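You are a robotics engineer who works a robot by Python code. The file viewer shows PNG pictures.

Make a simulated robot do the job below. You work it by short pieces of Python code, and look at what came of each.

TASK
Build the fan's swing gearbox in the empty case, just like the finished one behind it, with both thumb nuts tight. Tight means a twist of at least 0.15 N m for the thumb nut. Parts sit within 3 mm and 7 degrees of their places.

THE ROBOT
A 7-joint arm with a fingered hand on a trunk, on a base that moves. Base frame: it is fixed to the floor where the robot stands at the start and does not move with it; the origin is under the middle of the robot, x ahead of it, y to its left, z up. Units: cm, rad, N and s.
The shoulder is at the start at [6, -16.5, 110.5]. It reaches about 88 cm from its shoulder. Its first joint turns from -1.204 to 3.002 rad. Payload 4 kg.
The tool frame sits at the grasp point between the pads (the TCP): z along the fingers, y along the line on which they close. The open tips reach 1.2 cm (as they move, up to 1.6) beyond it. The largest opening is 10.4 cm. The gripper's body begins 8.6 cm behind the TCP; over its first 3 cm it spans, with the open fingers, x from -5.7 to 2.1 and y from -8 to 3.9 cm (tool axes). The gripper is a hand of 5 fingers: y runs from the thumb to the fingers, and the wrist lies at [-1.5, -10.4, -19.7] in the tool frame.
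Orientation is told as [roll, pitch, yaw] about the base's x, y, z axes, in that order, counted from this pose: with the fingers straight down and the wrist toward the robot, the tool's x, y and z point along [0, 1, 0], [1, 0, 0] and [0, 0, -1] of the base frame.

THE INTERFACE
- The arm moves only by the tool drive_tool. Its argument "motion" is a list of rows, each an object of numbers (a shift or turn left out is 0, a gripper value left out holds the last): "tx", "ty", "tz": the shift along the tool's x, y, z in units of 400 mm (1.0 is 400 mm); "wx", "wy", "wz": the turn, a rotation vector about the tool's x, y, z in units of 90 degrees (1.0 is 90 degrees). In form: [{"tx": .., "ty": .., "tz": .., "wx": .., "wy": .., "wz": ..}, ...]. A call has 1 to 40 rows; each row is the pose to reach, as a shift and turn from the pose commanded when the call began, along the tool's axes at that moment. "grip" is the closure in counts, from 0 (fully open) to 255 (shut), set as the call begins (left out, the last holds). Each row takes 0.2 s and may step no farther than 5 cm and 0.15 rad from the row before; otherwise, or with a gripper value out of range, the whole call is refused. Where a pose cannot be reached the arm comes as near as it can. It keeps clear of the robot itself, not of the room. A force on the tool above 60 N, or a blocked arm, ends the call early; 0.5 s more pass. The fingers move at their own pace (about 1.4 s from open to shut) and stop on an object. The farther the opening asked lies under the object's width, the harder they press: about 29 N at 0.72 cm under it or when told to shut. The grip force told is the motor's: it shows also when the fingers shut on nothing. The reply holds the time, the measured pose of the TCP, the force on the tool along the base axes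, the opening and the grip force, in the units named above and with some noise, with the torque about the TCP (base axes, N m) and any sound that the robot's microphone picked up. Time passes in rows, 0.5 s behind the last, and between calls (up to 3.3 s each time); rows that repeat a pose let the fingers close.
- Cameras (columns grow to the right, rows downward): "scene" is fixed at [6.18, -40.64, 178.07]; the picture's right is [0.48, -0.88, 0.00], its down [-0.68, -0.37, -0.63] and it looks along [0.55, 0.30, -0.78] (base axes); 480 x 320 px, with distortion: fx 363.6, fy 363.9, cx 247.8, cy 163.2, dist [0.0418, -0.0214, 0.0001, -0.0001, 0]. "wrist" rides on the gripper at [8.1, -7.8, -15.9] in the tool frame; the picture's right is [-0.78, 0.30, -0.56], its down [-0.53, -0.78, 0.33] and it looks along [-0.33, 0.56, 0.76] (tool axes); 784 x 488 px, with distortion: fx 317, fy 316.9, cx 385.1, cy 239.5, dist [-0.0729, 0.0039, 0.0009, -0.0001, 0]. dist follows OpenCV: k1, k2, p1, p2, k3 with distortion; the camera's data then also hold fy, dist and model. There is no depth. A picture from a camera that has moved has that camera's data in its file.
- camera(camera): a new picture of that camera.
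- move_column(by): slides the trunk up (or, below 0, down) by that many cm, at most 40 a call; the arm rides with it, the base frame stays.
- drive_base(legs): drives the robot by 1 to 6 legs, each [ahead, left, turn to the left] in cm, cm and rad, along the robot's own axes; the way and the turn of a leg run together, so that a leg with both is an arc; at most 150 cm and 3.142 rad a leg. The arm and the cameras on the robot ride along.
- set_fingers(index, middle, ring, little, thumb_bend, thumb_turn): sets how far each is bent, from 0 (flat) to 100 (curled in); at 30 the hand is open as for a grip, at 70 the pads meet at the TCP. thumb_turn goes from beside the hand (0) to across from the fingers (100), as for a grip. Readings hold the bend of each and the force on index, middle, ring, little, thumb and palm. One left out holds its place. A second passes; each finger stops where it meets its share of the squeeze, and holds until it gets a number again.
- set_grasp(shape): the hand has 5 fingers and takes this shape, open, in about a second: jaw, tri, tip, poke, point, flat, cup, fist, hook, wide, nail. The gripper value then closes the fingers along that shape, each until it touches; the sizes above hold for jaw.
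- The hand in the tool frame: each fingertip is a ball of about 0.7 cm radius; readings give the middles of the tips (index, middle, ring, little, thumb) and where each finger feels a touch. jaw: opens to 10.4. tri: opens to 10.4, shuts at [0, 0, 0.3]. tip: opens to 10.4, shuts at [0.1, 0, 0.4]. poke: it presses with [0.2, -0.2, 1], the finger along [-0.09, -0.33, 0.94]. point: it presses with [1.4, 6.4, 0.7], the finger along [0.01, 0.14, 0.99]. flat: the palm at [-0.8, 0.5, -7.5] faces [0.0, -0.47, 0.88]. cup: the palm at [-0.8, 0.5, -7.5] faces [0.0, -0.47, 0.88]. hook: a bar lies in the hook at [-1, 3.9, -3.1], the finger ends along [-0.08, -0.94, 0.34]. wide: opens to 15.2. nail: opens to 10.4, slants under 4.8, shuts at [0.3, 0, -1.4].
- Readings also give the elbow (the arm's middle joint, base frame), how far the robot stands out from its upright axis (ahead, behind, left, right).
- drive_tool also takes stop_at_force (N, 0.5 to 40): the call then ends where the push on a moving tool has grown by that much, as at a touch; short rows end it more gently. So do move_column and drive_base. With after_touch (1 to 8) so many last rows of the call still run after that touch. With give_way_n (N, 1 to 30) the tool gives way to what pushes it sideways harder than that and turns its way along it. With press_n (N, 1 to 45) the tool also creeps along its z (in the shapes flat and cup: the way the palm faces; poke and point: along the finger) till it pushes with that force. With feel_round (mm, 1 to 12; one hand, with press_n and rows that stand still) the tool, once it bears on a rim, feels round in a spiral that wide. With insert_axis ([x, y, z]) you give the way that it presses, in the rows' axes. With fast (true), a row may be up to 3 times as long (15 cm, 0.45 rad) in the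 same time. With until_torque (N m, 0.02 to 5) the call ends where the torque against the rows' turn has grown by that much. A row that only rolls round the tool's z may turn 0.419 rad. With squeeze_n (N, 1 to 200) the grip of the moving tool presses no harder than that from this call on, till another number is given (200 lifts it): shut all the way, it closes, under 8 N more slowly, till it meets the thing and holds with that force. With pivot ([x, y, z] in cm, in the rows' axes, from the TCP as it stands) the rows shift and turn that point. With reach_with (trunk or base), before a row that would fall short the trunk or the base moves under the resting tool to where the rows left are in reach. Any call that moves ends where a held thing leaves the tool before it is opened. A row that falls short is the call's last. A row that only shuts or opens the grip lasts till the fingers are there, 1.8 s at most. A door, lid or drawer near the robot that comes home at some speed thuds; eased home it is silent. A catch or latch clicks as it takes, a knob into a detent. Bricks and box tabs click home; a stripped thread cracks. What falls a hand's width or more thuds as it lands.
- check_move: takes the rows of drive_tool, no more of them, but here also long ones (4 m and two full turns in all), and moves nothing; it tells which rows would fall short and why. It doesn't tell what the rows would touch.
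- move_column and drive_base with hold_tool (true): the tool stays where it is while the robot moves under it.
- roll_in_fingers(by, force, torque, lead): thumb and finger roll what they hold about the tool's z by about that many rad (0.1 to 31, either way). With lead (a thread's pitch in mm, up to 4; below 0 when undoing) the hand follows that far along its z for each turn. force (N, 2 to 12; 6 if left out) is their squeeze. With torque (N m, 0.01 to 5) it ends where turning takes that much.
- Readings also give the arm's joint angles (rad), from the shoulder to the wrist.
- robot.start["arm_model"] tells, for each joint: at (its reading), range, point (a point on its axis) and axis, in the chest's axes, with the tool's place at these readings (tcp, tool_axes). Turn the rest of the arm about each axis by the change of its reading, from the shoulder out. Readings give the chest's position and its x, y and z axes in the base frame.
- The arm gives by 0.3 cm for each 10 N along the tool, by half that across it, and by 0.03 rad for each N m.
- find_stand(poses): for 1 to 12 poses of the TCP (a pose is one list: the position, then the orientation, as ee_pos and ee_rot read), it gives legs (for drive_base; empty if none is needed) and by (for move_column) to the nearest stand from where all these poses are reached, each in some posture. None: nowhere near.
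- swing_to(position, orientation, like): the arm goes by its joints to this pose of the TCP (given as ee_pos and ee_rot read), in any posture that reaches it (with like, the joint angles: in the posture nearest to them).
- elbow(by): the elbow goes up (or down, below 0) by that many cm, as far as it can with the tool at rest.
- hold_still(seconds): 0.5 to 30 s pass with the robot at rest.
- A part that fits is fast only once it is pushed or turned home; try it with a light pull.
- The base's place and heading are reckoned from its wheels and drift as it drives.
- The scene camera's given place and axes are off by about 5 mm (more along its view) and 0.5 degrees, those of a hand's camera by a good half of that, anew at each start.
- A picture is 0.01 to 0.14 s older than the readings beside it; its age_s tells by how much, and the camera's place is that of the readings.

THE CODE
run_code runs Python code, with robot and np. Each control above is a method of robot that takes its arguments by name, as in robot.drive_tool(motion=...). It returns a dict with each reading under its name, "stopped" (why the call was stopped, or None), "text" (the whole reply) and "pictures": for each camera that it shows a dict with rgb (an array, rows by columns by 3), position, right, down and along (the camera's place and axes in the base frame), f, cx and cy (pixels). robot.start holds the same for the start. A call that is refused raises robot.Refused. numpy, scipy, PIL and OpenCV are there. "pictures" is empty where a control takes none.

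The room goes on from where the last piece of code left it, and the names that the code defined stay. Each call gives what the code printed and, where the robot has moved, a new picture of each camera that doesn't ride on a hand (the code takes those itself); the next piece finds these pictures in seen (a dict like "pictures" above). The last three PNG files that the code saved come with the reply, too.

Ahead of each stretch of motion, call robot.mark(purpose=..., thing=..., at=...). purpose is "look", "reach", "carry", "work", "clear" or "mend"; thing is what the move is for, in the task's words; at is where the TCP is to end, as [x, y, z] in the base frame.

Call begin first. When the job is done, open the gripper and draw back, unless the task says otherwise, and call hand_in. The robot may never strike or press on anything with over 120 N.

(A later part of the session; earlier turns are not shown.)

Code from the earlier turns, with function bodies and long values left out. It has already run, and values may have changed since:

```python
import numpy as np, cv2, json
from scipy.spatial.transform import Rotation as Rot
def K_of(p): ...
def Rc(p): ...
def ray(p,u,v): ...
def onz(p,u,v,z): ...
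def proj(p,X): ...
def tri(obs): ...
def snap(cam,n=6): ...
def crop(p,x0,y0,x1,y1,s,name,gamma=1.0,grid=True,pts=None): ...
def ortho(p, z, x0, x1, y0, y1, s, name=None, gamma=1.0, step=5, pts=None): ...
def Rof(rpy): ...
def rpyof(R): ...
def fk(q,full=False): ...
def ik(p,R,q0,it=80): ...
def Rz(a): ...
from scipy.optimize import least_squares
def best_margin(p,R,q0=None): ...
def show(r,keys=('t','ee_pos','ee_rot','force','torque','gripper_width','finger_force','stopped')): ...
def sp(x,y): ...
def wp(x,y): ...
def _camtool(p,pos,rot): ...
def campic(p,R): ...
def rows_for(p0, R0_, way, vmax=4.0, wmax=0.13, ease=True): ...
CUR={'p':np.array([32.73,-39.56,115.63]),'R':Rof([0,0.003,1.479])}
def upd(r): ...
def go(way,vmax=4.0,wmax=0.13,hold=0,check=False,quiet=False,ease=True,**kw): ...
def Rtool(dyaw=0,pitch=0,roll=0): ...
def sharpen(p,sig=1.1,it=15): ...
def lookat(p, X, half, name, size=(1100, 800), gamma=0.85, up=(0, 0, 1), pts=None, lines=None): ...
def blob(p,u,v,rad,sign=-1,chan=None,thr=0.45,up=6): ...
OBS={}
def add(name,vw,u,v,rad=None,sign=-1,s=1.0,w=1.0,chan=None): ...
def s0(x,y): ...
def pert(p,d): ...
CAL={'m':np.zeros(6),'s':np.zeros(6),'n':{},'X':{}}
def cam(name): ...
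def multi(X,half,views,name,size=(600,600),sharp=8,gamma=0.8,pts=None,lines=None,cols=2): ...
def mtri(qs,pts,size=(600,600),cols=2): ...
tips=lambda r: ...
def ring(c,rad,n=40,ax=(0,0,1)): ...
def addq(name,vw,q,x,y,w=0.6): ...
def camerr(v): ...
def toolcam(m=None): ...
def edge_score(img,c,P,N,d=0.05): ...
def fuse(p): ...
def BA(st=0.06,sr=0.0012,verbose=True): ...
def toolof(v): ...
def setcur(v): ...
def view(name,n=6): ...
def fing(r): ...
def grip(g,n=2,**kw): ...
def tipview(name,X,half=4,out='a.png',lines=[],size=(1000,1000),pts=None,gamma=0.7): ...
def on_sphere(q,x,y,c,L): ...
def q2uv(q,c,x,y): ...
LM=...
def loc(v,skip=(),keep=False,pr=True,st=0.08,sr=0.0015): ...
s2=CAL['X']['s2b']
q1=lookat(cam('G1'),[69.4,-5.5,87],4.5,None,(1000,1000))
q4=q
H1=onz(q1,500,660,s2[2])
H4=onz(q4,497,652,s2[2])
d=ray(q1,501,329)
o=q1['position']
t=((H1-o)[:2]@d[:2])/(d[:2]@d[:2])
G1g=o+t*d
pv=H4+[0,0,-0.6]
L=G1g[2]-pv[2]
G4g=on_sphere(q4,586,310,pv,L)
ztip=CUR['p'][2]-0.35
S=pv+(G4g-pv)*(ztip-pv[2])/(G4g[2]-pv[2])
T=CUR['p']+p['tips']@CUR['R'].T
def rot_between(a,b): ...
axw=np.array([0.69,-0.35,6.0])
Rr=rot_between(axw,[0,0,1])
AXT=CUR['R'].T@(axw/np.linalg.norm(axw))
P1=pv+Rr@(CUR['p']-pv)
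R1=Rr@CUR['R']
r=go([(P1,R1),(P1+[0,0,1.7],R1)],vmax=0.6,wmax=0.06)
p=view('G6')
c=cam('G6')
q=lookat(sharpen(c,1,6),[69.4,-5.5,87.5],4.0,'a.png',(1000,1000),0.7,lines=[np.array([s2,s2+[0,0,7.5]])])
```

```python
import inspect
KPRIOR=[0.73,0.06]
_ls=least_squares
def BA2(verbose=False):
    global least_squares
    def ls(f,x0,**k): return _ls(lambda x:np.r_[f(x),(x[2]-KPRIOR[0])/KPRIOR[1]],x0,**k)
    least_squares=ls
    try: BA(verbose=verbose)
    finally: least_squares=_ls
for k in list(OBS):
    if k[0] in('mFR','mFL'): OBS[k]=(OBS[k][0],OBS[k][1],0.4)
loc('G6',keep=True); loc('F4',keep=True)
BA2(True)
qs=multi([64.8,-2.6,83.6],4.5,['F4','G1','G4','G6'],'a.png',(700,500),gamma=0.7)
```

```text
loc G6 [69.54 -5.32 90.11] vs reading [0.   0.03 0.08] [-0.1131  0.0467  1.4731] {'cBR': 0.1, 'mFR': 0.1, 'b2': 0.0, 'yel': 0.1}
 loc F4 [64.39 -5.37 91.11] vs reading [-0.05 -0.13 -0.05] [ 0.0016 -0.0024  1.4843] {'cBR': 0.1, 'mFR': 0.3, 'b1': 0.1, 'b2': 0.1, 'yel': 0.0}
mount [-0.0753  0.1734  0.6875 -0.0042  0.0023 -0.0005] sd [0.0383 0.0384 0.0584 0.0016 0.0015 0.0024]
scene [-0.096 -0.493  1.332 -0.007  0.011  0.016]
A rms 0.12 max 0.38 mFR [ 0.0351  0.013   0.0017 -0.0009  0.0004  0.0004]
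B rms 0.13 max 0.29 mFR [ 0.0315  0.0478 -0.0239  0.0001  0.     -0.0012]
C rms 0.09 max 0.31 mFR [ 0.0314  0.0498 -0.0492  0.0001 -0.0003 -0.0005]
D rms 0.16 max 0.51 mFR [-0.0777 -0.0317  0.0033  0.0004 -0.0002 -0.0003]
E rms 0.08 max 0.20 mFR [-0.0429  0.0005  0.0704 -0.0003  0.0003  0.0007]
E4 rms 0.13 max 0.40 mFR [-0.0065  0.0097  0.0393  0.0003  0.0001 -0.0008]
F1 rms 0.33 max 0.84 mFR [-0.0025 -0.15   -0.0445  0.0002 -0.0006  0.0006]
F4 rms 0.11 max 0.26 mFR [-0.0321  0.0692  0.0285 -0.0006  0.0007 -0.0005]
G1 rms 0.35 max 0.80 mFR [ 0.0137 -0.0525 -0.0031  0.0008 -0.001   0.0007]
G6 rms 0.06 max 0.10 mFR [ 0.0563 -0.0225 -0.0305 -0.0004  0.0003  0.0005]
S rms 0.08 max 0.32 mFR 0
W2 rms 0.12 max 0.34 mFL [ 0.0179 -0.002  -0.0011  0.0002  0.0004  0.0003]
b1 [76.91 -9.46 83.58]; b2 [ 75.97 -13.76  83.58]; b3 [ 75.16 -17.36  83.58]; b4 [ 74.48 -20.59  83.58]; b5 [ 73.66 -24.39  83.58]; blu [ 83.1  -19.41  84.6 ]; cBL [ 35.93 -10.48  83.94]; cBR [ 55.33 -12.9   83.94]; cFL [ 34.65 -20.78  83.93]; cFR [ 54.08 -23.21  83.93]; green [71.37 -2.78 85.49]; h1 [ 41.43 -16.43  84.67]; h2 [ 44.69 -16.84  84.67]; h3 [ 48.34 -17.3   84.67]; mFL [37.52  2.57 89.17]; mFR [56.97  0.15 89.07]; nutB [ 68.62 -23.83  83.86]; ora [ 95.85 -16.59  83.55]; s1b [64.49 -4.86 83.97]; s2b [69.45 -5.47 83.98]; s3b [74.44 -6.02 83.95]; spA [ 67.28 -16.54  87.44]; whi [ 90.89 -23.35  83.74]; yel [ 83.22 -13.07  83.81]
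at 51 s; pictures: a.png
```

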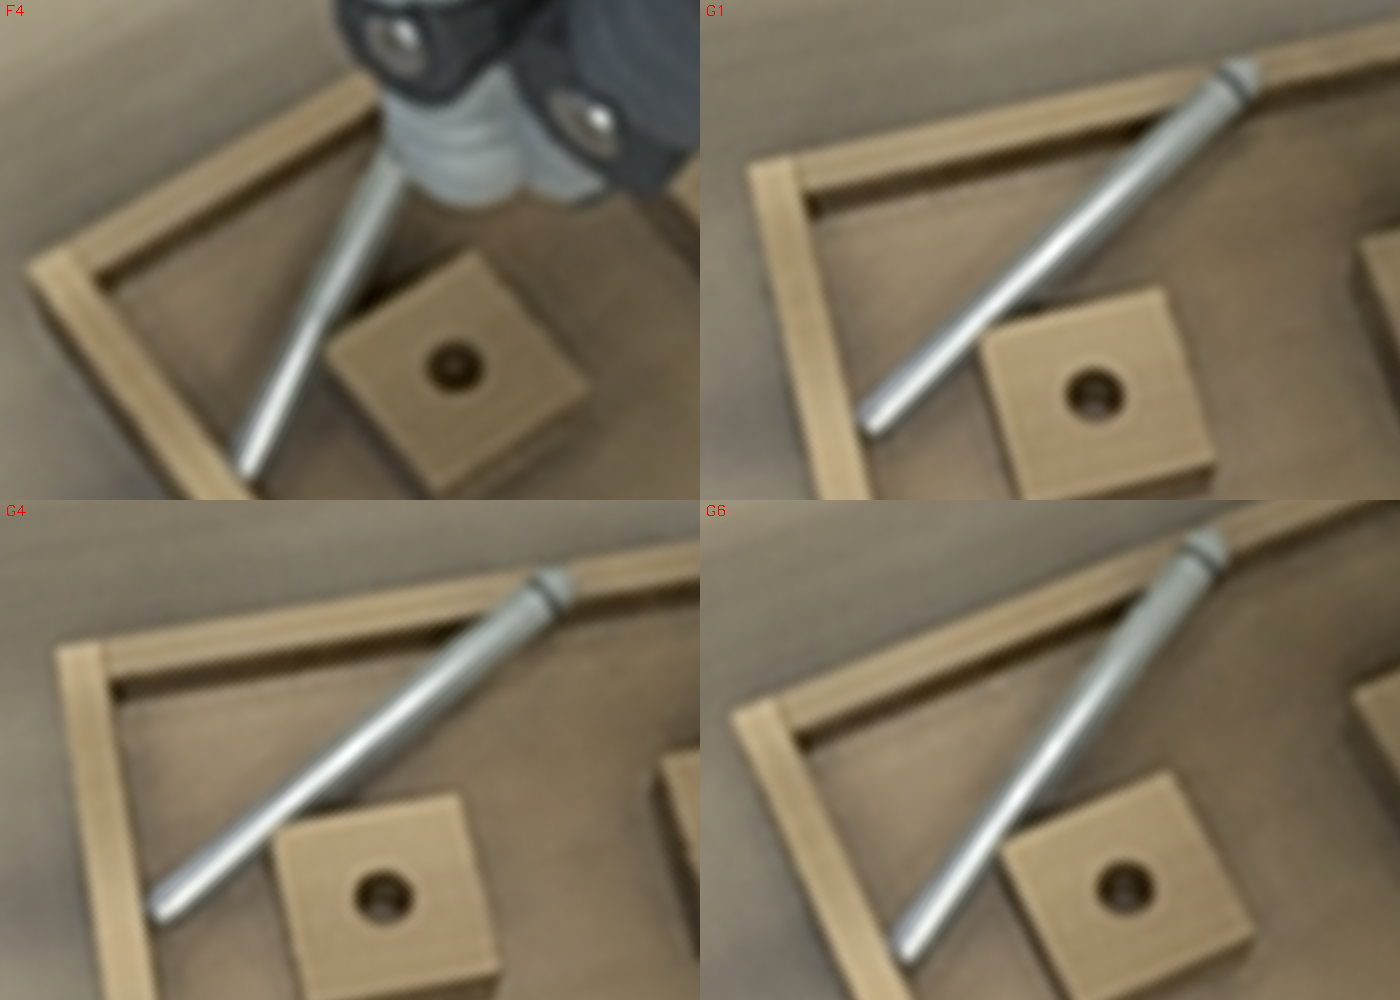

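```python
ZT=82.93
print('rim corner',mtri(qs,[(25,270),(748,166),(56,649),(731,715)],(700,500)))
print('bottom',mtri(qs,[(243,472),(867,422),(155,910),(903,952)],(700,500)))
for v,b,t in(('G1',(167,422),(556,62)),('G4',(155,410),(571,72)),('G6',(203,452),(516,31))):
    B_=onz(qs[v],*b,ZT+0.3); T_=onz(qs[v],*t,84.1); print(B_,T_,np.linalg.norm(T_-B_))
loc('G6'); 
# expected in-hand line (down) and a tool orientation that stands it upright
DT=np.array([0.113,-0.07,0.99]); DT/=np.linalg.norm(DT); GP=np.array([0.06,0,0.32]); LB=4.95
def pose_for(Xw,pt,dt=(0,0,1),dyaw=0.0):
    R=Rtool(dyaw); R=rot_between(R@np.array(dt,float),[0,0,-1])@R
    return np.array(Xw,float)-R@np.array(pt,float),R
h2=CAL['X']['h2']
P,R=pose_for(h2+[0,0,1.2],GP+LB*DT,DT)
print(P,rpyof(R))
r=go([(CUR['p']+[-2,-1,5.0],R),(P+[6,0,7.5],R),(P+[1.5,0,4],R),(P,R)],vmax=3.0); fing(r); print(r.get('touch'))
p=view('H1'); loc('H1',keep=True); c=cam('H1')
tipw=CUR['p']+CUR['R']@(GP+LB*DT)
q=lookat(sharpen(c,1,6),h2+[0,0,3],4.5,'a.png',(1000,1000),0.8,pts=[tipw,h2,CUR['p']+CUR['R']@GP])
crop(p,0,0,784,488,1.5,'b.png',grid=False)
```

```text
rim corner (array([61.5545456 ,  0.04503315, 83.54308255]), np.float64(2.8))
bottom (array([61.84714333, -3.88659286, 83.33888905]), np.float64(3.6))
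[61.86025914 -3.82626121 83.23      ] [68.28544733 -1.23411986 84.1       ] 6.982774528688889
[61.84346776 -3.8053319  83.23      ] [68.31948815 -1.23009813 84.1       ] 7.023358811091741
[61.87479318 -3.85409339 83.23      ] [68.25927638 -1.21662651 84.1       ] 6.962381579758713
 loc G6 [69.54 -5.31 90.11] vs reading [-0.    0.04  0.08] [-0.1128  0.0468  1.4732] {'cBR': 0.1, 'mFR': 0.1, 'b2': 0.0, 'yel': 0.1}
[ 44.71463238 -16.86852382  91.14797621] [-0.11364957 -0.0701357   1.48399137]
{'t': 54.2, 'ee_pos': [44.65, -16.89, 90.9], 'ee_rot': [-0.12, -0.061, 1.482], 'force': [-0.3, 0.2, -0.3], 'torque': [-0.03, -0.01, -0.02], 'gripper_width': 0.45, 'finger_force': 4.3, 'stopped': None}
  err [-0.06 -0.02 -0.25] [-0.01  -0.006 -0.002] q [1.696, 0.11, -2.033, 1.89, 0.867, -1.421, 1.93]
  tips [0.13, 0.83, 0.39] [0.06, -0.89, 0.35] mid [-0.87, -0.27, -5.29] ff [2.1, 0.0, 0.0, 0.1, 2.2, 0.0] bend [68.0, 97.0, 99.0, 100.0, 68.0, 100.0]
[[0.07, 0.24, 0.43], None, None, None, [0.12, -0.3, 0.27]]
 loc H1 [ 44.69 -16.91  91.  ] vs reading [ 0.04 -0.02  0.1 ] [-0.1165 -0.0628  1.4828] {'cBL': 0.3, 'cFL': 0.3, 'cFR': 0.0, 'mFL': 0.2, 'h1': 0.2, 'h2': 0.3, 'b3': 0.1, 'b4': 0.0, 'b5': 0.2, 'nutB': 0.9}
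at 54 s; pictures: scene, a.png, b.png
```

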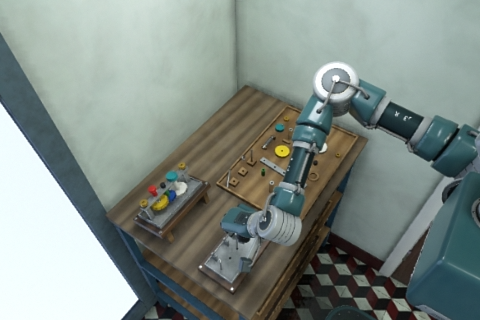

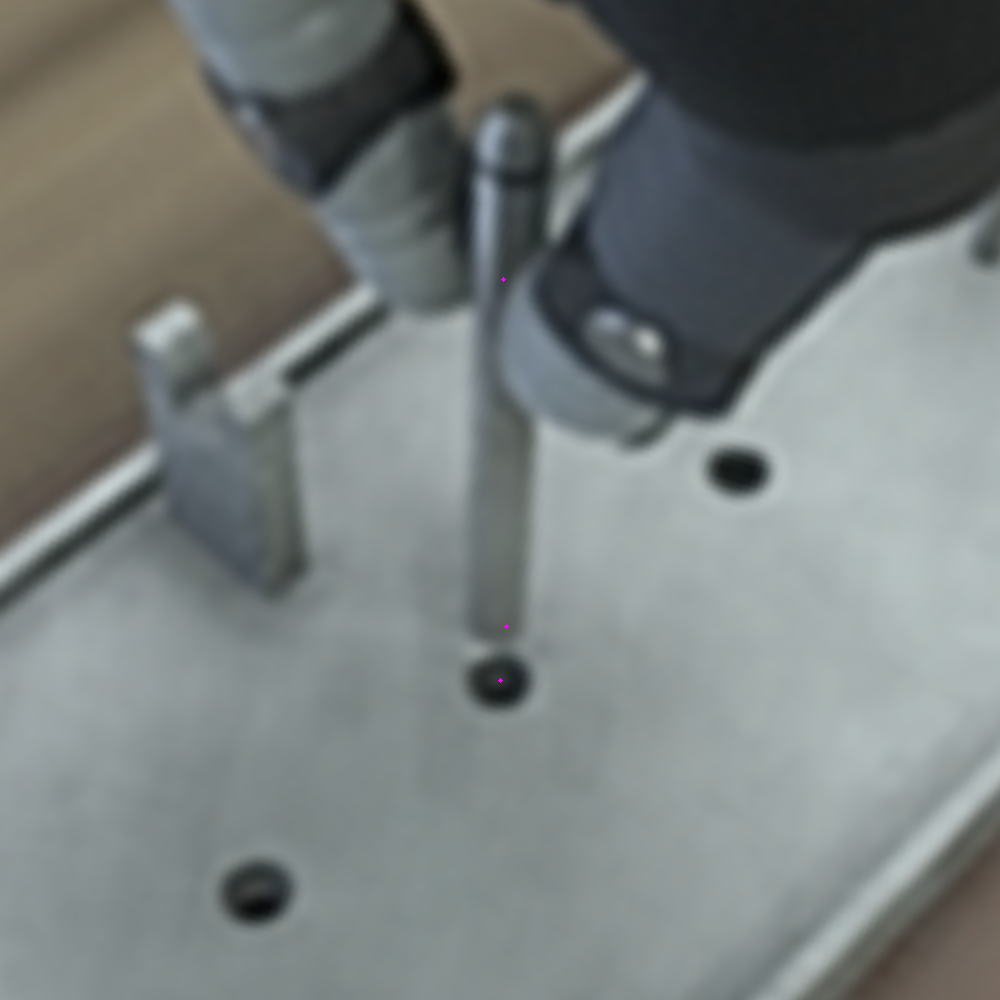

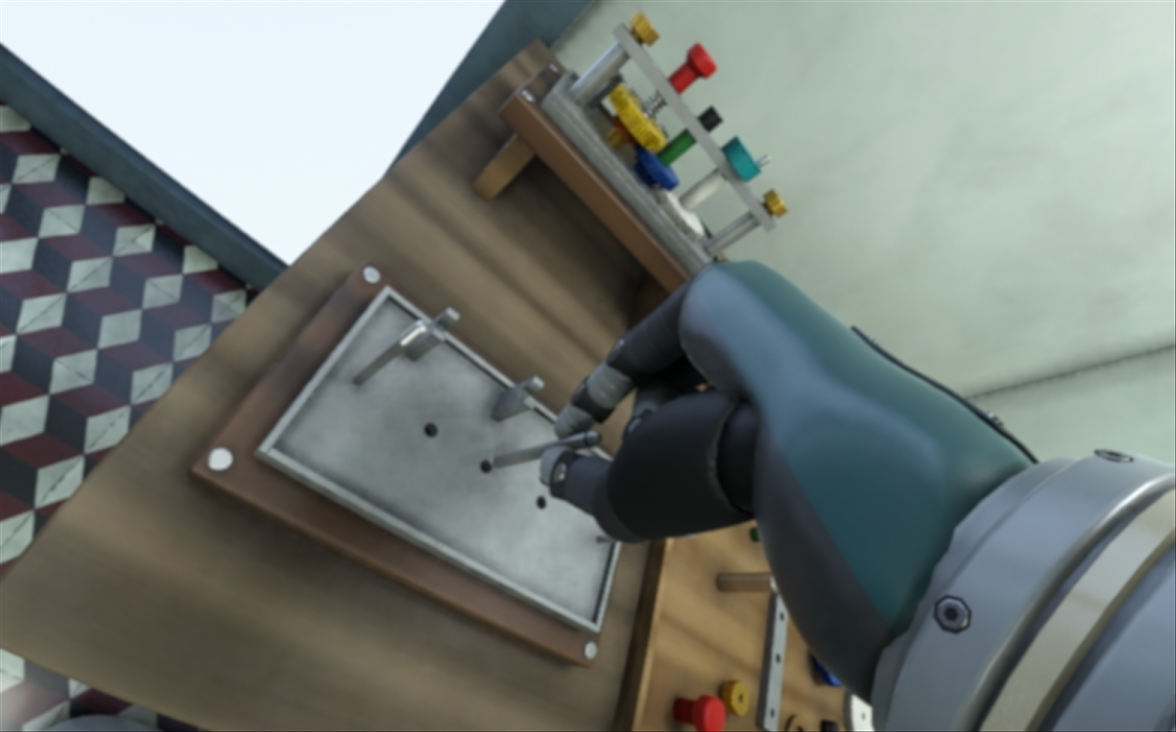

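```python
def shaft_in_hand(q,b,g,gp,Lg=6.5):
    o=np.array(q['position']); db=ray(q,*b); dg=ray(q,*g); G=CUR['p']+CUR['R']@np.array(gp)
    def res(t):
        Bw=o+t[0]*db; Gw=o+t[1]*dg; u=(Bw-Gw)/np.linalg.norm(Bw-Gw); e=(G-Gw)-((G-Gw)@u)*u
        return np.r_[e/0.04,(np.linalg.norm(Bw-Gw)-Lg)/0.05]
    s=_ls(res,[np.linalg.norm(G-o)+4,np.linalg.norm(G-o)-1.3]); Bw=o+s.x[0]*db; Gw=o+s.x[1]*dg; u=(Bw-Gw)/np.linalg.norm(Bw-Gw)
    print('res',np.round(s.fun,1),'bottom',np.round(Bw,2),'axis',np.round(u,3),'grip->bottom',round((Bw-G)@u,2),'tool',np.round(CUR['R'].T@(Bw-CUR['p']),2),np.round(CUR['R'].T@u,3))
    return CUR['R'].T@(Bw-CUR['p']),CUR['R'].T@u
PT_,DT_=shaft_in_hand(q,(496,616),(512,151),(0.09,-0.03,0.35))
print(h2,onz(q,499,682,h2[2]))
lookat(sharpen(cam('H1'),1,8),h2+[0,0,0.7],1.2,'a.png',(800,800),1.0,lines=[ring(CUR['p']+CUR['R']@PT_,0.3,40,CUR['R']@DT_),ring(h2,0.33)])
lookat(sharpen(cam('H1'),1,8),[47.5,8.5,91.5],10.5,'b.png',(1400,800),0.7)
```

```text
res [-0.5  0.7  0.  -0. ] bottom [ 44.73 -16.77  85.7 ] axis [ 0.015  0.036 -0.999] grip->bottom 4.95 tool [ 0.59 -0.19  5.27] [ 0.105 -0.026  0.994]
[ 44.69336985 -16.84383027  84.67403465] [ 44.66517032 -16.8524809   84.67403465]
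at 54 s; pictures: a.png, b.png
```

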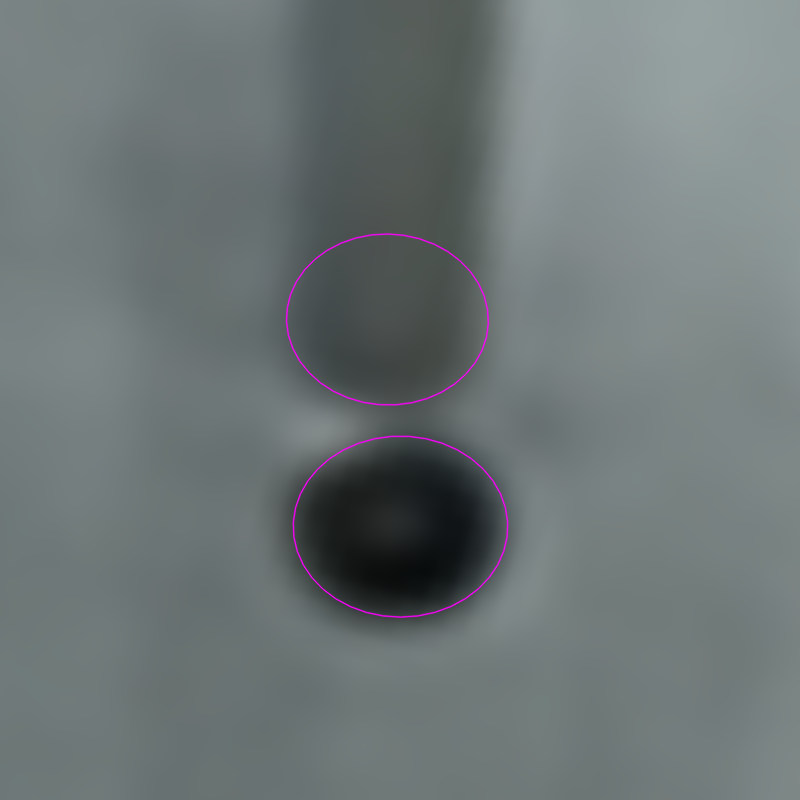

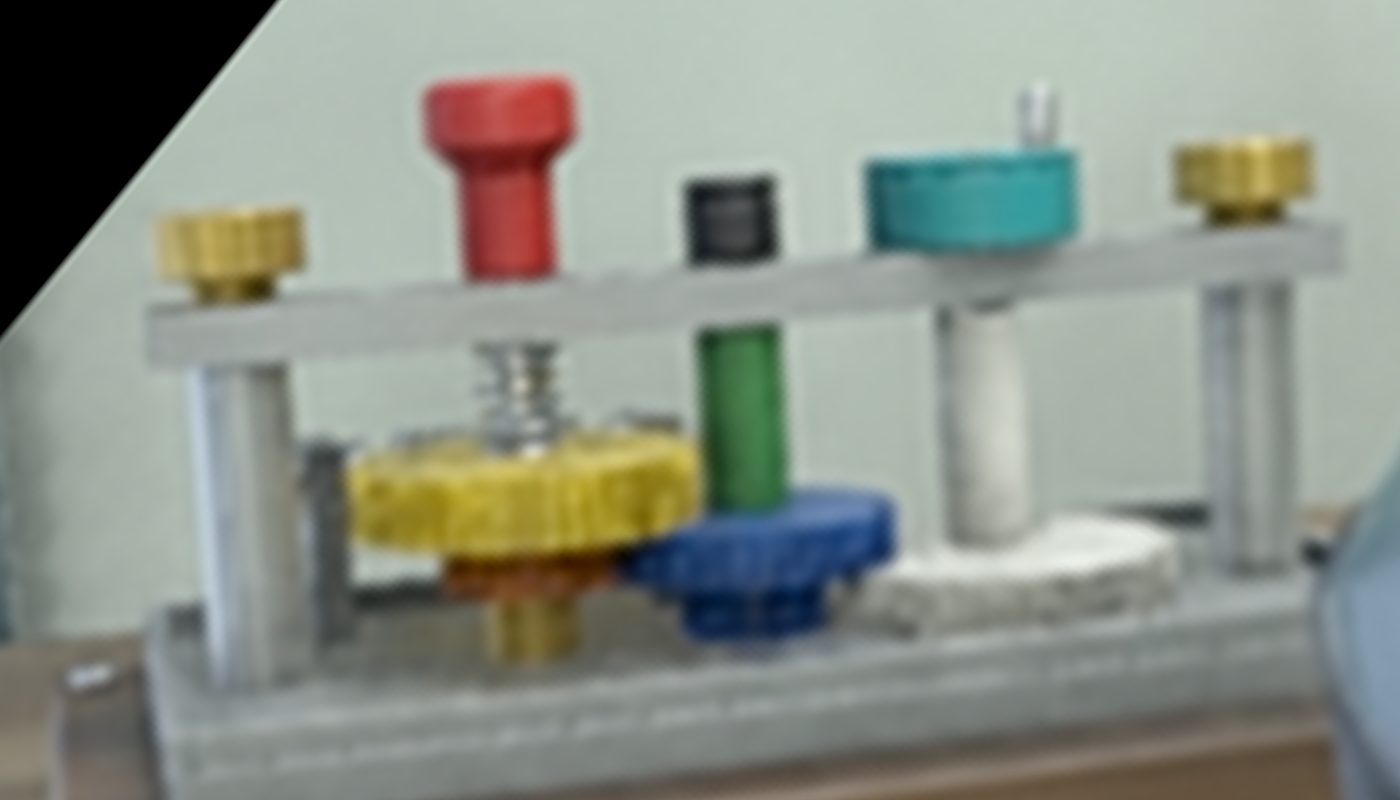

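```python
def pose_align(Xw,pt,dt):
    R=rot_between(CUR['R']@np.array(dt,float),[0,0,-1])@CUR['R']
    return np.array(Xw,float)-R@np.array(pt,float),R
H2=np.array([44.675,-16.85,h2[2]])
P,R=pose_align(H2+[0,0,0.25],PT_,DT_)
r=go([(P,R)],vmax=0.5,wmax=0.03,hold=1); fing(r); print(r.get('touch'))
p=view('H2'); loc('H2'); c=cam('H2')
Bw=CUR['p']+CUR['R']@PT_; print(Bw,CUR['R']@DT_)
q=lookat(sharpen(c,1,8),h2+[0,0,0.5],1.2,'a.png',(800,800),1.0,lines=[ring(Bw,0.3,40,CUR['R']@DT_),ring(H2,0.34)])
```

```text
{'t': 55.5, 'ee_pos': [44.77, -16.77, 90.34], 'ee_rot': [-0.108, -0.029, 1.482], 'force': [0.2, 0.7, -0.5], 'torque': [0.01, 0.03, 0.0], 'gripper_width': 0.44, 'finger_force': 2.1, 'stopped': None}
  err [0.06 0.04 0.11] [ 0.003 -0.003 -0.   ] q [1.681, 0.122, -2.03, 1.868, 0.883, -1.388, 1.902]
  tips [0.1, 0.89, 0.43] [0.07, -1.04, 0.36] mid [-0.85, -0.39, -4.97] ff [1.0, 0.1, 0.0, 0.0, 0.9, 0.0] bend [68.0, 95.0, 97.0, 98.0, 69.0, 100.0]
[[0.11, 0.33, 0.35], None, None, None, [0.03, -0.31, 0.29]]
 loc H2 [ 44.72 -16.73  90.28] vs reading [-0.05  0.04 -0.06] [-0.1069 -0.0286  1.4835] {'cBL': 0.4, 'cFL': 0.1, 'cFR': 0.1, 'mFL': 0.1, 'h1': 0.3, 'h2': 0.7, 'b4': 0.1, 'b5': 0.1, 'nutB': 1.1}
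[ 44.69923651 -16.76295244  84.97071887] [ 0.00208832  0.00233363 -0.9999951 ]
at 55 s; pictures: scene, a.png
```

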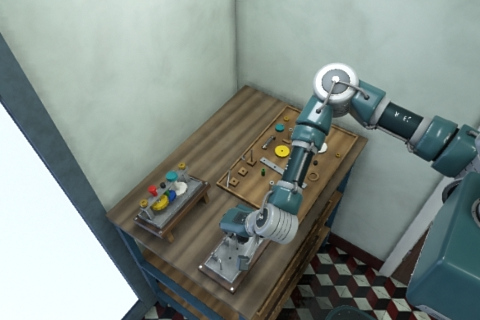

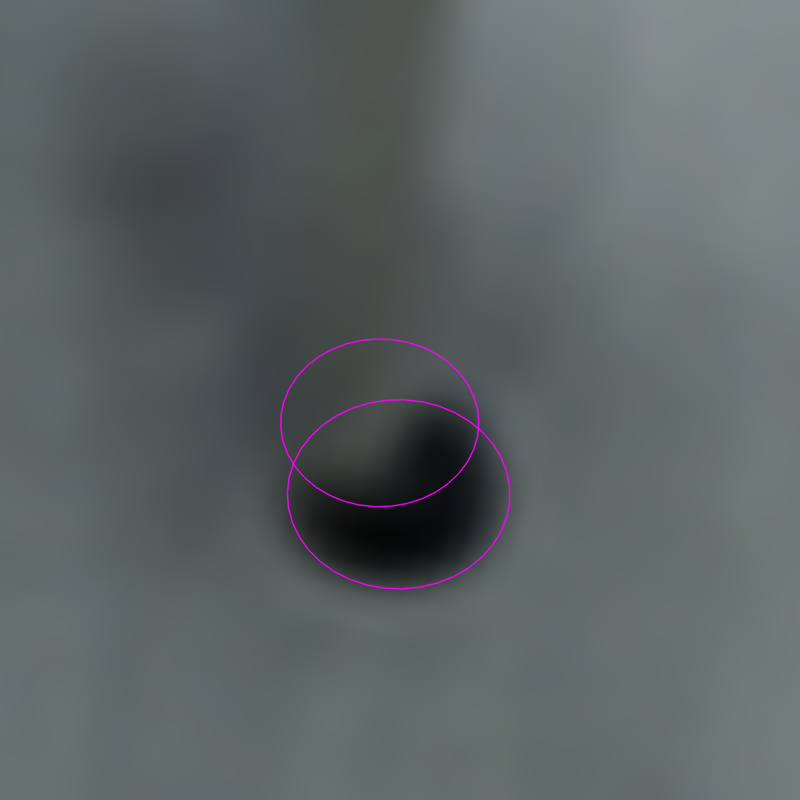

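```python
p=view('H2b',12); LM.pop('nutB'); loc('H2b',skip=('h2',)); c=cam('H2b')
q=lookat(sharpen(c,1,6),h2+[0,0,3],4.0,'a.png',(1000,1000),0.9,pts=[Bw,H2,CUR['p']+CUR['R']@GP])
```

```text
loc H2b [ 44.72 -16.73  90.28] vs reading [-0.05  0.04 -0.06] [-0.1072 -0.0287  1.4834] {'cBL': 0.4, 'cFL': 0.1, 'cFR': 0.1, 'mFL': 0.2, 'h1': 0.4, 'b4': 0.0, 'b5': 0.0}
at 55 s; pictures: a.png
```

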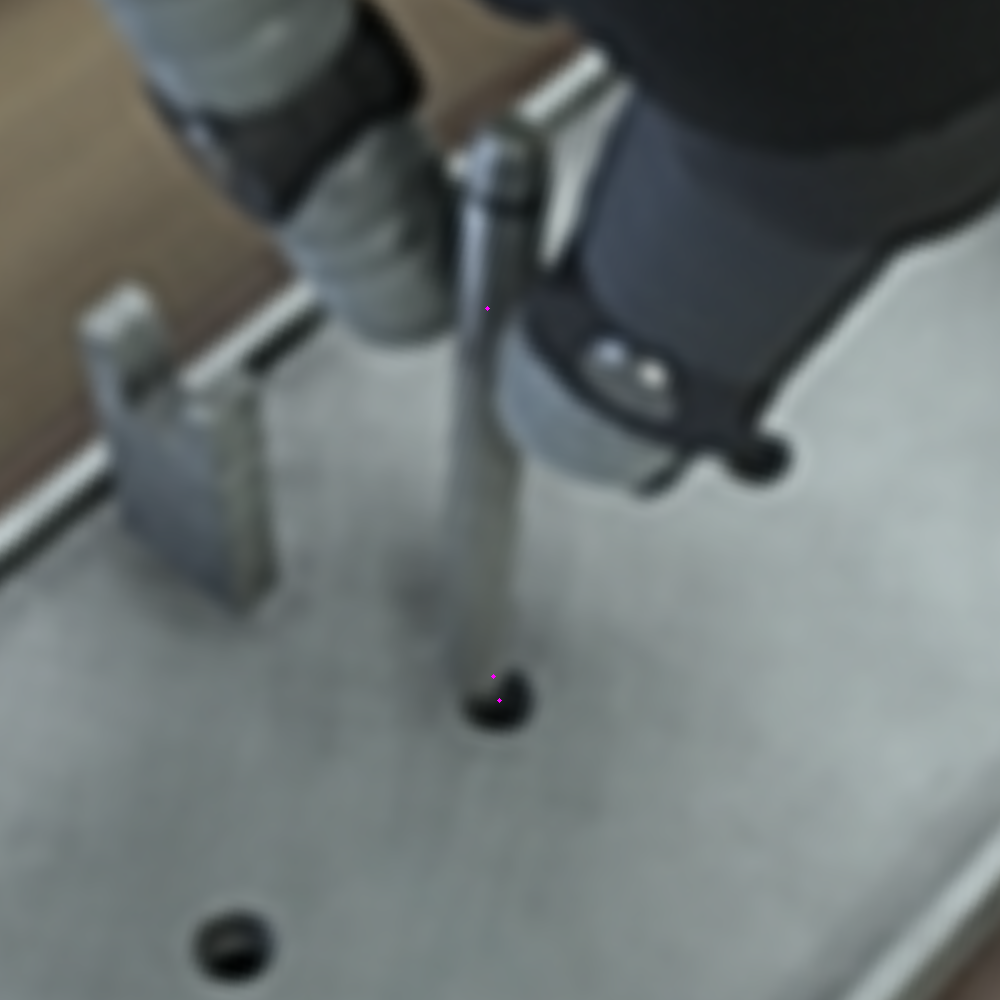

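```python
PT_,DT_=shaft_in_hand(q,(473,667),(503,179),(0.08,-0.03,0.35))
R=CUR['R']; P=H2+[0,0,0.2]-R@PT_
print('move',P-CUR['p'])
r=go([(P,R),(P+[0,0,-0.6],R)],vmax=0.2,ease=False); fing(r); print(r.get('touch'))
p=view('H3'); loc('H3',skip=('h2',)); c=cam('H3'); Bw=CUR['p']+CUR['R']@PT_; print(Bw)
q=lookat(sharpen(c,1,6),h2+[0,0,3],4.0,'a.png',(1000,1000),0.9,pts=[Bw,H2,CUR['p']+CUR['R']@GP])
```

```text
res [-0.6  1.   0.  -0. ] bottom [ 44.71 -16.54  84.91] axis [ 0.001  0.05  -0.999] grip->bottom 5.02 tool [0.61 0.04 5.34] [0.11  0.021 0.994]
move [-0.03123625 -0.30903049 -0.03273687]
{'t': 57.0, 'ee_pos': [44.87, -17.15, 89.61], 'ee_rot': [-0.108, -0.029, 1.482], 'force': [1.3, 0.3, 0.7], 'torque': [0.03, -0.03, -0.01], 'gripper_width': 0.33, 'finger_force': 2.0, 'stopped': None}
  err [ 0.18 -0.11 -0.03] [ 0.    -0.001 -0.001] q [1.669, 0.119, -2.037, 1.869, 0.869, -1.391, 1.915]
  tips [0.08, 0.84, 0.4] [-0.05, -0.94, 0.26] mid [-0.81, -0.43, -5.13] ff [0.9, 0.0, 0.1, 0.0, 0.9, 0.1] bend [69.0, 96.0, 98.0, 99.0, 69.0, 100.0]
[[0.08, 0.32, 0.46], None, None, None, [0.12, -0.28, 0.2]]
 loc H3 [ 44.73 -17.03  89.69] vs reading [-0.14  0.12  0.08] [-0.1074 -0.0298  1.4833] {'cBL': 0.3, 'cFL': 0.2, 'cFR': 0.1, 'mFL': 0.0, 'h1': 0.4, 'b4': 0.0, 'b5': 0.0}
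[ 44.71511234 -16.83205678  84.32286316]
at 57 s; pictures: scene, a.png
```

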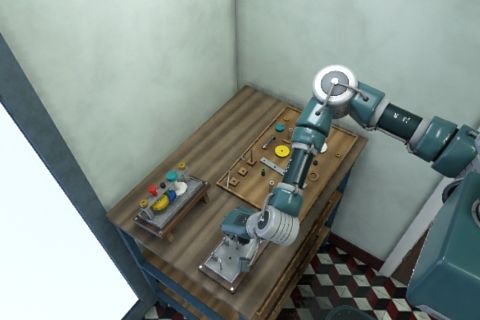

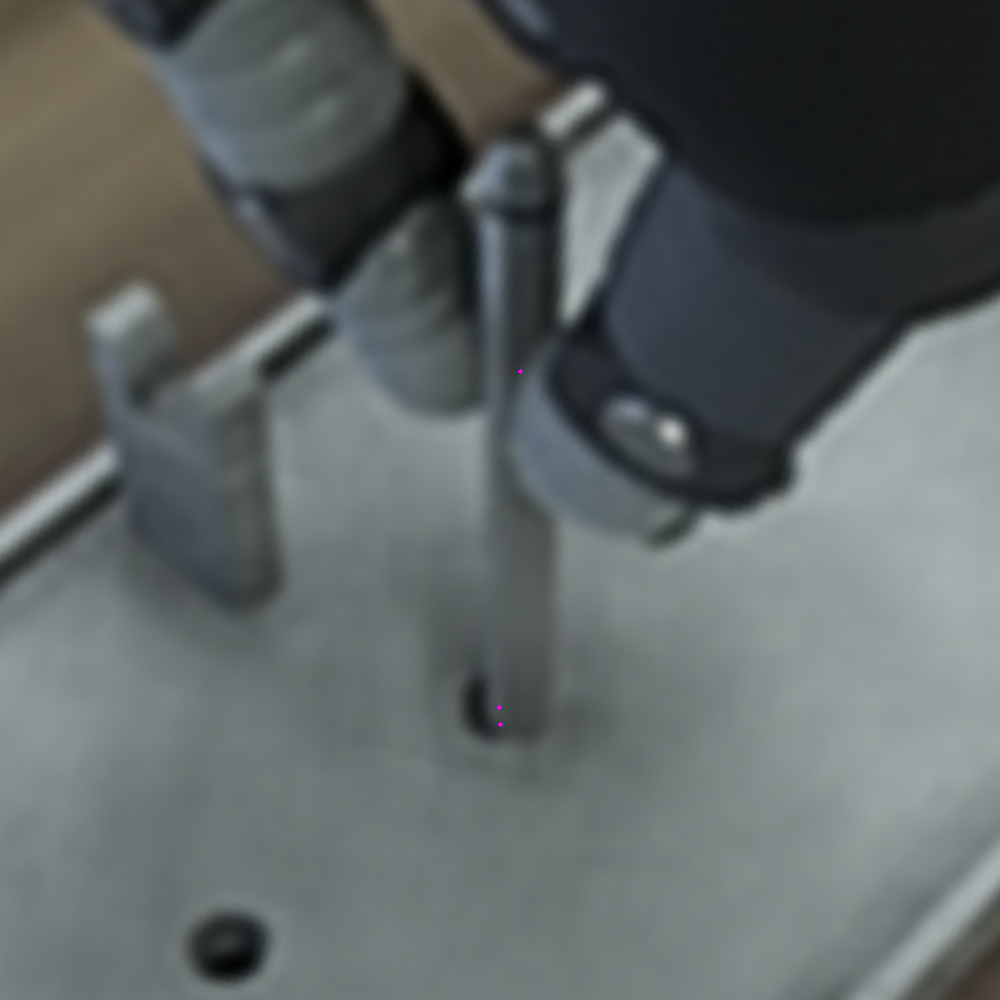

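```python
foot=onz(q,521,711,h2[2]); print(foot, foot-H2)
r=go([(CUR['p']+[0,0,0.2],CUR['R']),(CUR['p']+[0,0,0.2]+0.5*(H2-foot),CUR['R'])],vmax=0.2,ease=False); fing(r); print(r.get('touch'))
p=view('H4',12); loc('H4',skip=('h2',)); c=cam('H4')
q=lookat(sharpen(c,1,6),h2+[0,0,3],4.0,'a.png',(1000,1000),0.9,pts=[H2,CUR['p']+CUR['R']@GP])
qz=lookat(sharpen(c,1,8),h2+[0,0,0.5],1.2,'b.png',(800,800),1.0,lines=[ring(H2,0.34)])
```

```text
[ 44.75337448 -17.0320649   84.67403465] [ 0.07837448 -0.1820649   0.        ]
{'t': 57.9, 'ee_pos': [44.67, -16.86, 89.97], 'ee_rot': [-0.108, -0.029, 1.482], 'force': [1.0, 0.1, 0.1], 'torque': [-0.02, 0.02, 0.0], 'gripper_width': 0.28, 'finger_force': 1.3, 'stopped': None}
  err [-0.02  0.08  0.08] [-0.001 -0.001 -0.001] q [1.67, 0.12, -2.033, 1.866, 0.873, -1.391, 1.908]
  tips [0.19, 0.67, 0.42] [0.12, -0.84, 0.39] mid [-0.81, -0.43, -5.13] ff [1.9, 0.0, 0.0, 0.0, 2.0, 0.0] bend [69.0, 96.0, 98.0, 99.0, 69.0, 100.0]
[[0.08, 0.29, 0.4], None, None, None, [0.09, -0.31, 0.34]]
 loc H4 [ 44.7  -16.86  89.84] vs reading [ 0.03 -0.   -0.13] [-0.1075 -0.0289  1.4831] {'cBL': 0.5, 'cFL': 0.1, 'cFR': 0.1, 'mFL': 0.0, 'h1': 0.4, 'b4': 0.1, 'b5': 0.1}
at 58 s; pictures: scene, a.png, b.png
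```

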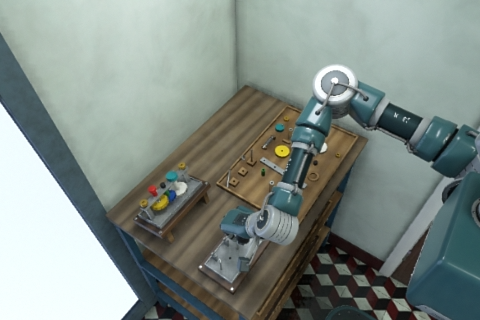

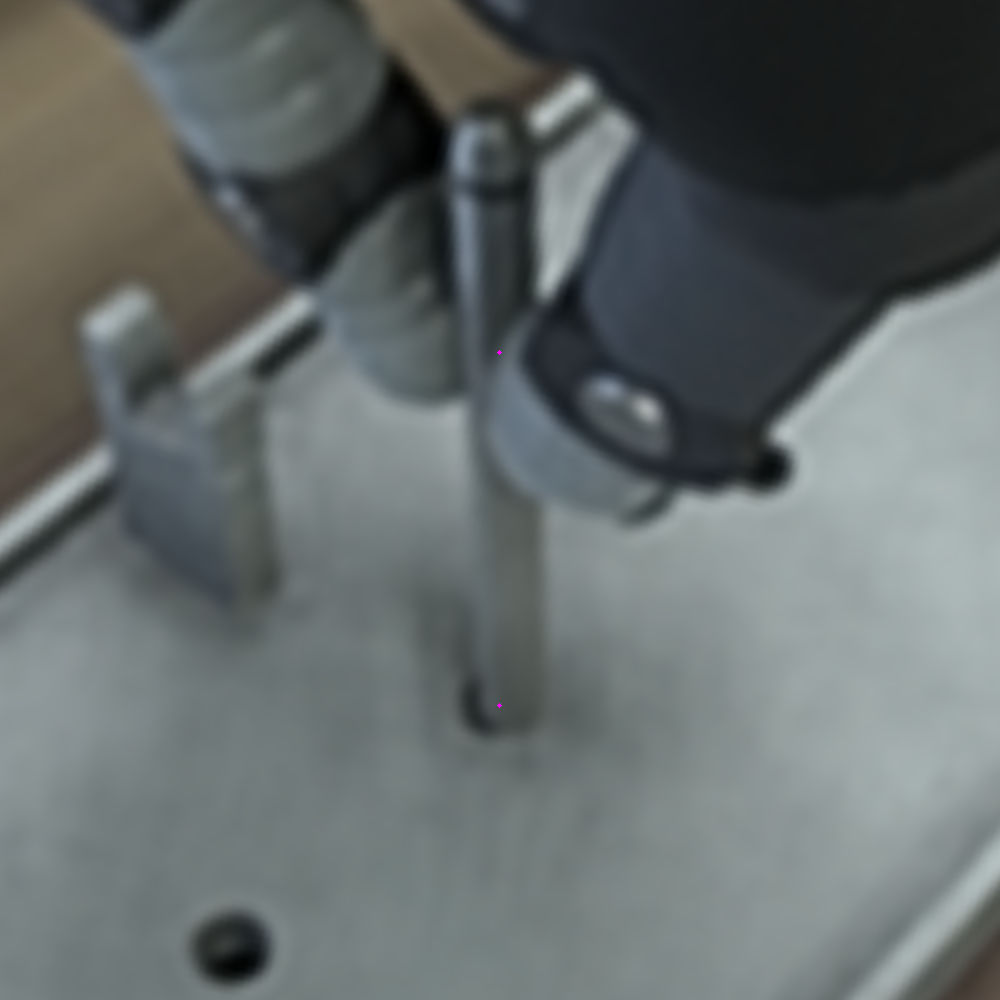

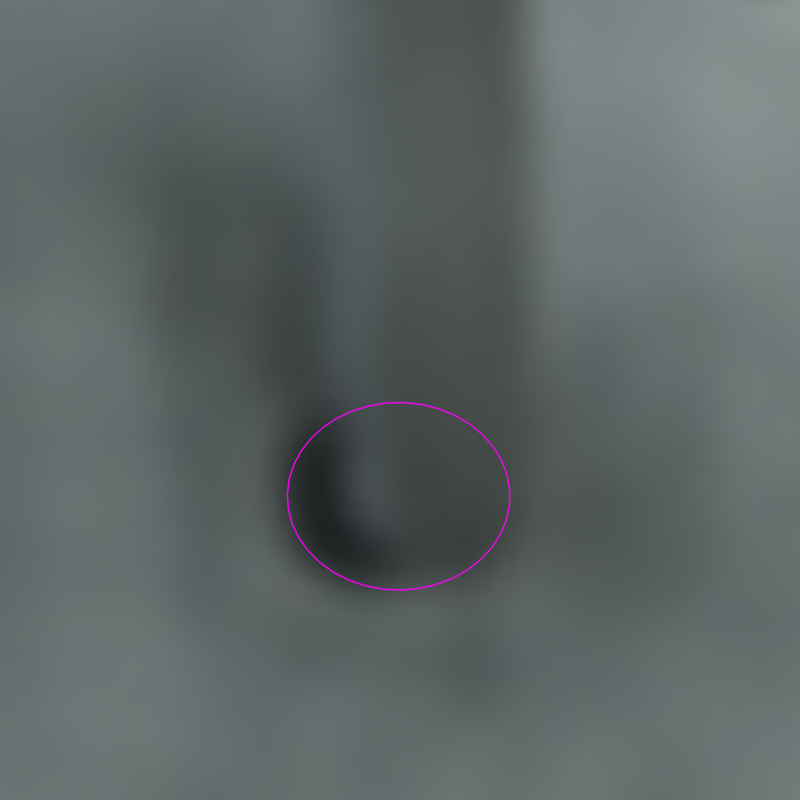

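```python
P=CUR['p']+[-0.07,0.12,0.03]; R=CUR['R']
r=go([(P,R),(P+[0,0,-0.3],R)],vmax=0.1,ease=False); fing(r); print(r.get('touch'))
p=view('H5',12); loc('H5',skip=('h2',)); c=cam('H5')
q=lookat(sharpen(c,1,6),h2+[0,0,3],4.0,'a.png',(1000,1000),0.9,pts=[H2,CUR['p']+CUR['R']@GP])
qz=lookat(sharpen(c,1,8),h2+[0,0,0.5],1.2,'b.png',(800,800),1.0,lines=[ring(H2,0.34)])
```

```text
{'t': 59.3, 'ee_pos': [44.72, -16.92, 89.52], 'ee_rot': [-0.108, -0.029, 1.482], 'force': [0.5, 0.4, 0.7], 'torque': [-0.04, 0.05, -0.02], 'gripper_width': 0.06, 'finger_force': 0.6, 'stopped': None}
  err [ 0.09 -0.18 -0.05] [ 0.    -0.    -0.001] q [1.663, 0.117, -2.035, 1.861, 0.867, -1.389, 1.909]
  tips [0.12, 0.84, 0.52] [-0.06, -0.9, 0.31] mid [-0.83, -0.42, -4.79] ff [0.8, 0.1, 0.1, 0.1, 0.9, 0.1] bend [67.0, 94.0, 96.0, 97.0, 69.0, 100.0]
[[0.07, 0.45, 0.45], None, None, None, [-0.02, -0.12, 0.43]]
 loc H5 [ 44.62 -16.85  89.56] vs reading [-0.1   0.07  0.04] [-0.1079 -0.0293  1.4832] {'cBL': 0.4, 'cFL': 0.2, 'cFR': 0.0, 'mFL': 0.0, 'h1': 0.4, 'b4': 0.0, 'b5': 0.1}
at 59 s; pictures: scene, a.png, b.png
```

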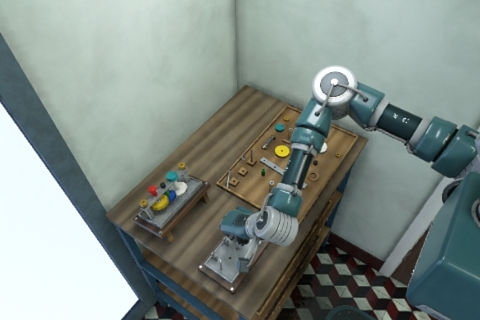

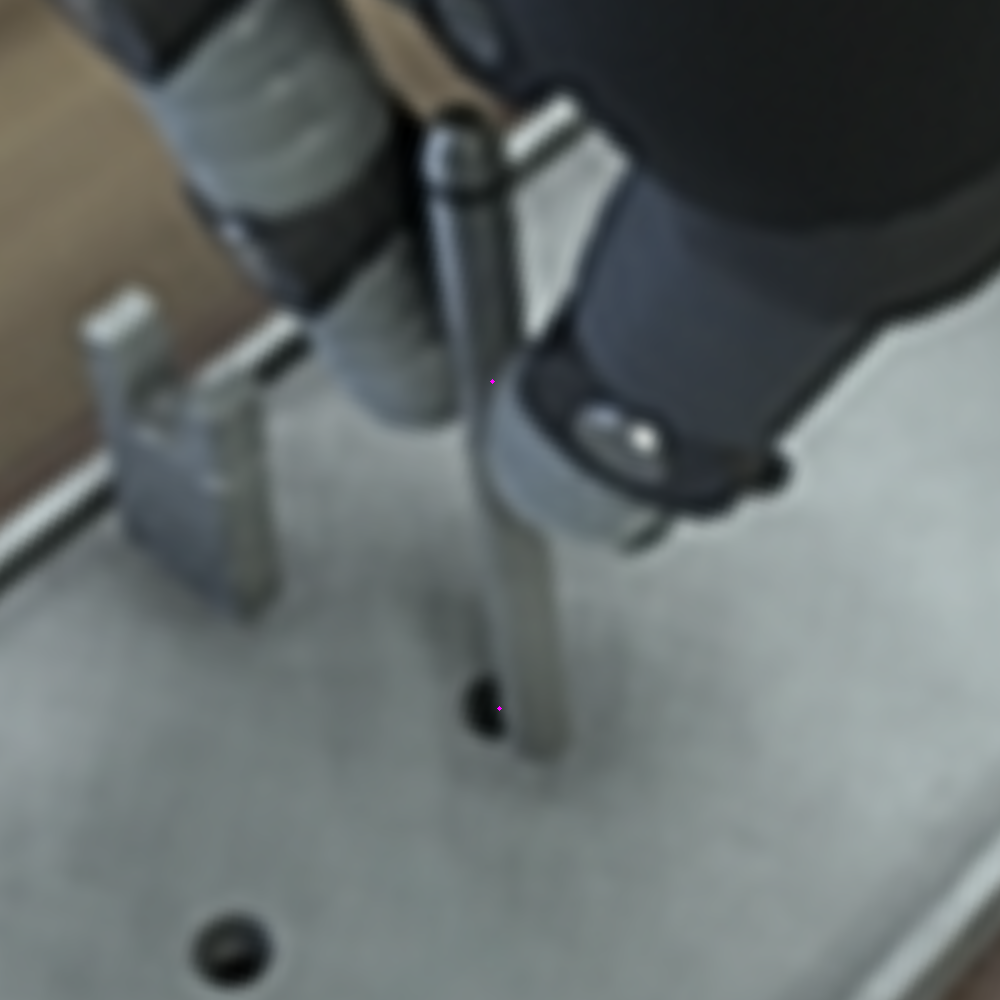

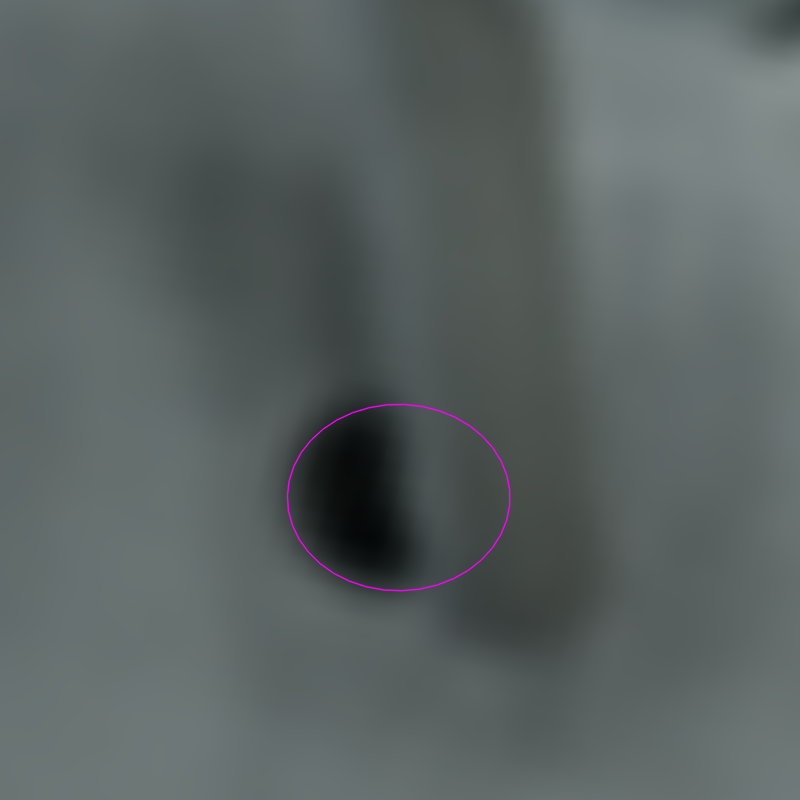

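```python
r=grip(255,3,squeeze_n=4); print(r.get('touch'))
r=go([(CUR['p']+[0,0,0.45],CUR['R'])],vmax=0.25,ease=False,hold=1); fing(r); print(r.get('touch'))
p=view('H6',12); loc('H6',skip=('h2',)); c=cam('H6')
q=lookat(sharpen(c,1,6),h2+[0,0,3],4.0,'a.png',(1000,1000),0.9,pts=[H2,CUR['p']+CUR['R']@GP])
qz=lookat(sharpen(c,1,8),h2+[0,0,0.5],1.2,'b.png',(800,800),1.0,lines=[ring(H2,0.34)])
```

```text
{'t': 60.3, 'ee_pos': [44.74, -16.91, 89.51], 'ee_rot': [-0.108, -0.029, 1.482], 'force': [0.6, 0.2, 0.3], 'torque': [0.02, 0.03, -0.02], 'gripper_width': 0.01, 'finger_force': 4.0, 'stopped': None}
  tips [0.14, 0.7, 0.4] [0.01, -0.74, 0.28] mid [-0.72, -0.31, -5.4] ff [4.0, 0.0, 0.0, 0.1, 3.9, 0.0] bend [68.0, 98.0, 99.0, 100.0, 71.0, 100.0]
[[0.14, 0.41, 0.48], None, None, None, [0.06, -0.11, 0.44]]
{'t': 61.3, 'ee_pos': [44.58, -16.91, 89.93], 'ee_rot': [-0.108, -0.029, 1.482], 'force': [0.7, -0.4, 0.2], 'torque': [0.0, 0.01, 0.03], 'gripper_width': 0.01, 'finger_force': 4.2, 'stopped': None}
  err [-0.04 -0.06 -0.08] [-0.    -0.    -0.001] q [1.67, 0.119, -2.028, 1.864, 0.874, -1.393, 1.904]
  tips [0.14, 0.7, 0.4] [0.01, -0.74, 0.28] mid [-0.8, -0.33, -5.47] ff [3.9, 0.1, 0.2, 0.0, 4.0, 0.1] bend [68.0, 98.0, 100.0, 100.0, 71.0, 100.0]
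[[0.11, 0.29, 0.32], None, None, None, [0.08, -0.22, 0.26]]
 loc H6 [ 44.6  -16.82  90.05] vs reading [0.02 0.09 0.12] [-0.107  -0.0291  1.4832] {'cBL': 0.3, 'cFL': 0.2, 'cFR': 0.1, 'mFL': 0.1, 'h1': 0.4, 'b4': 0.0, 'b5': 0.1}
at 61 s; pictures: scene, a.png, b.png
```

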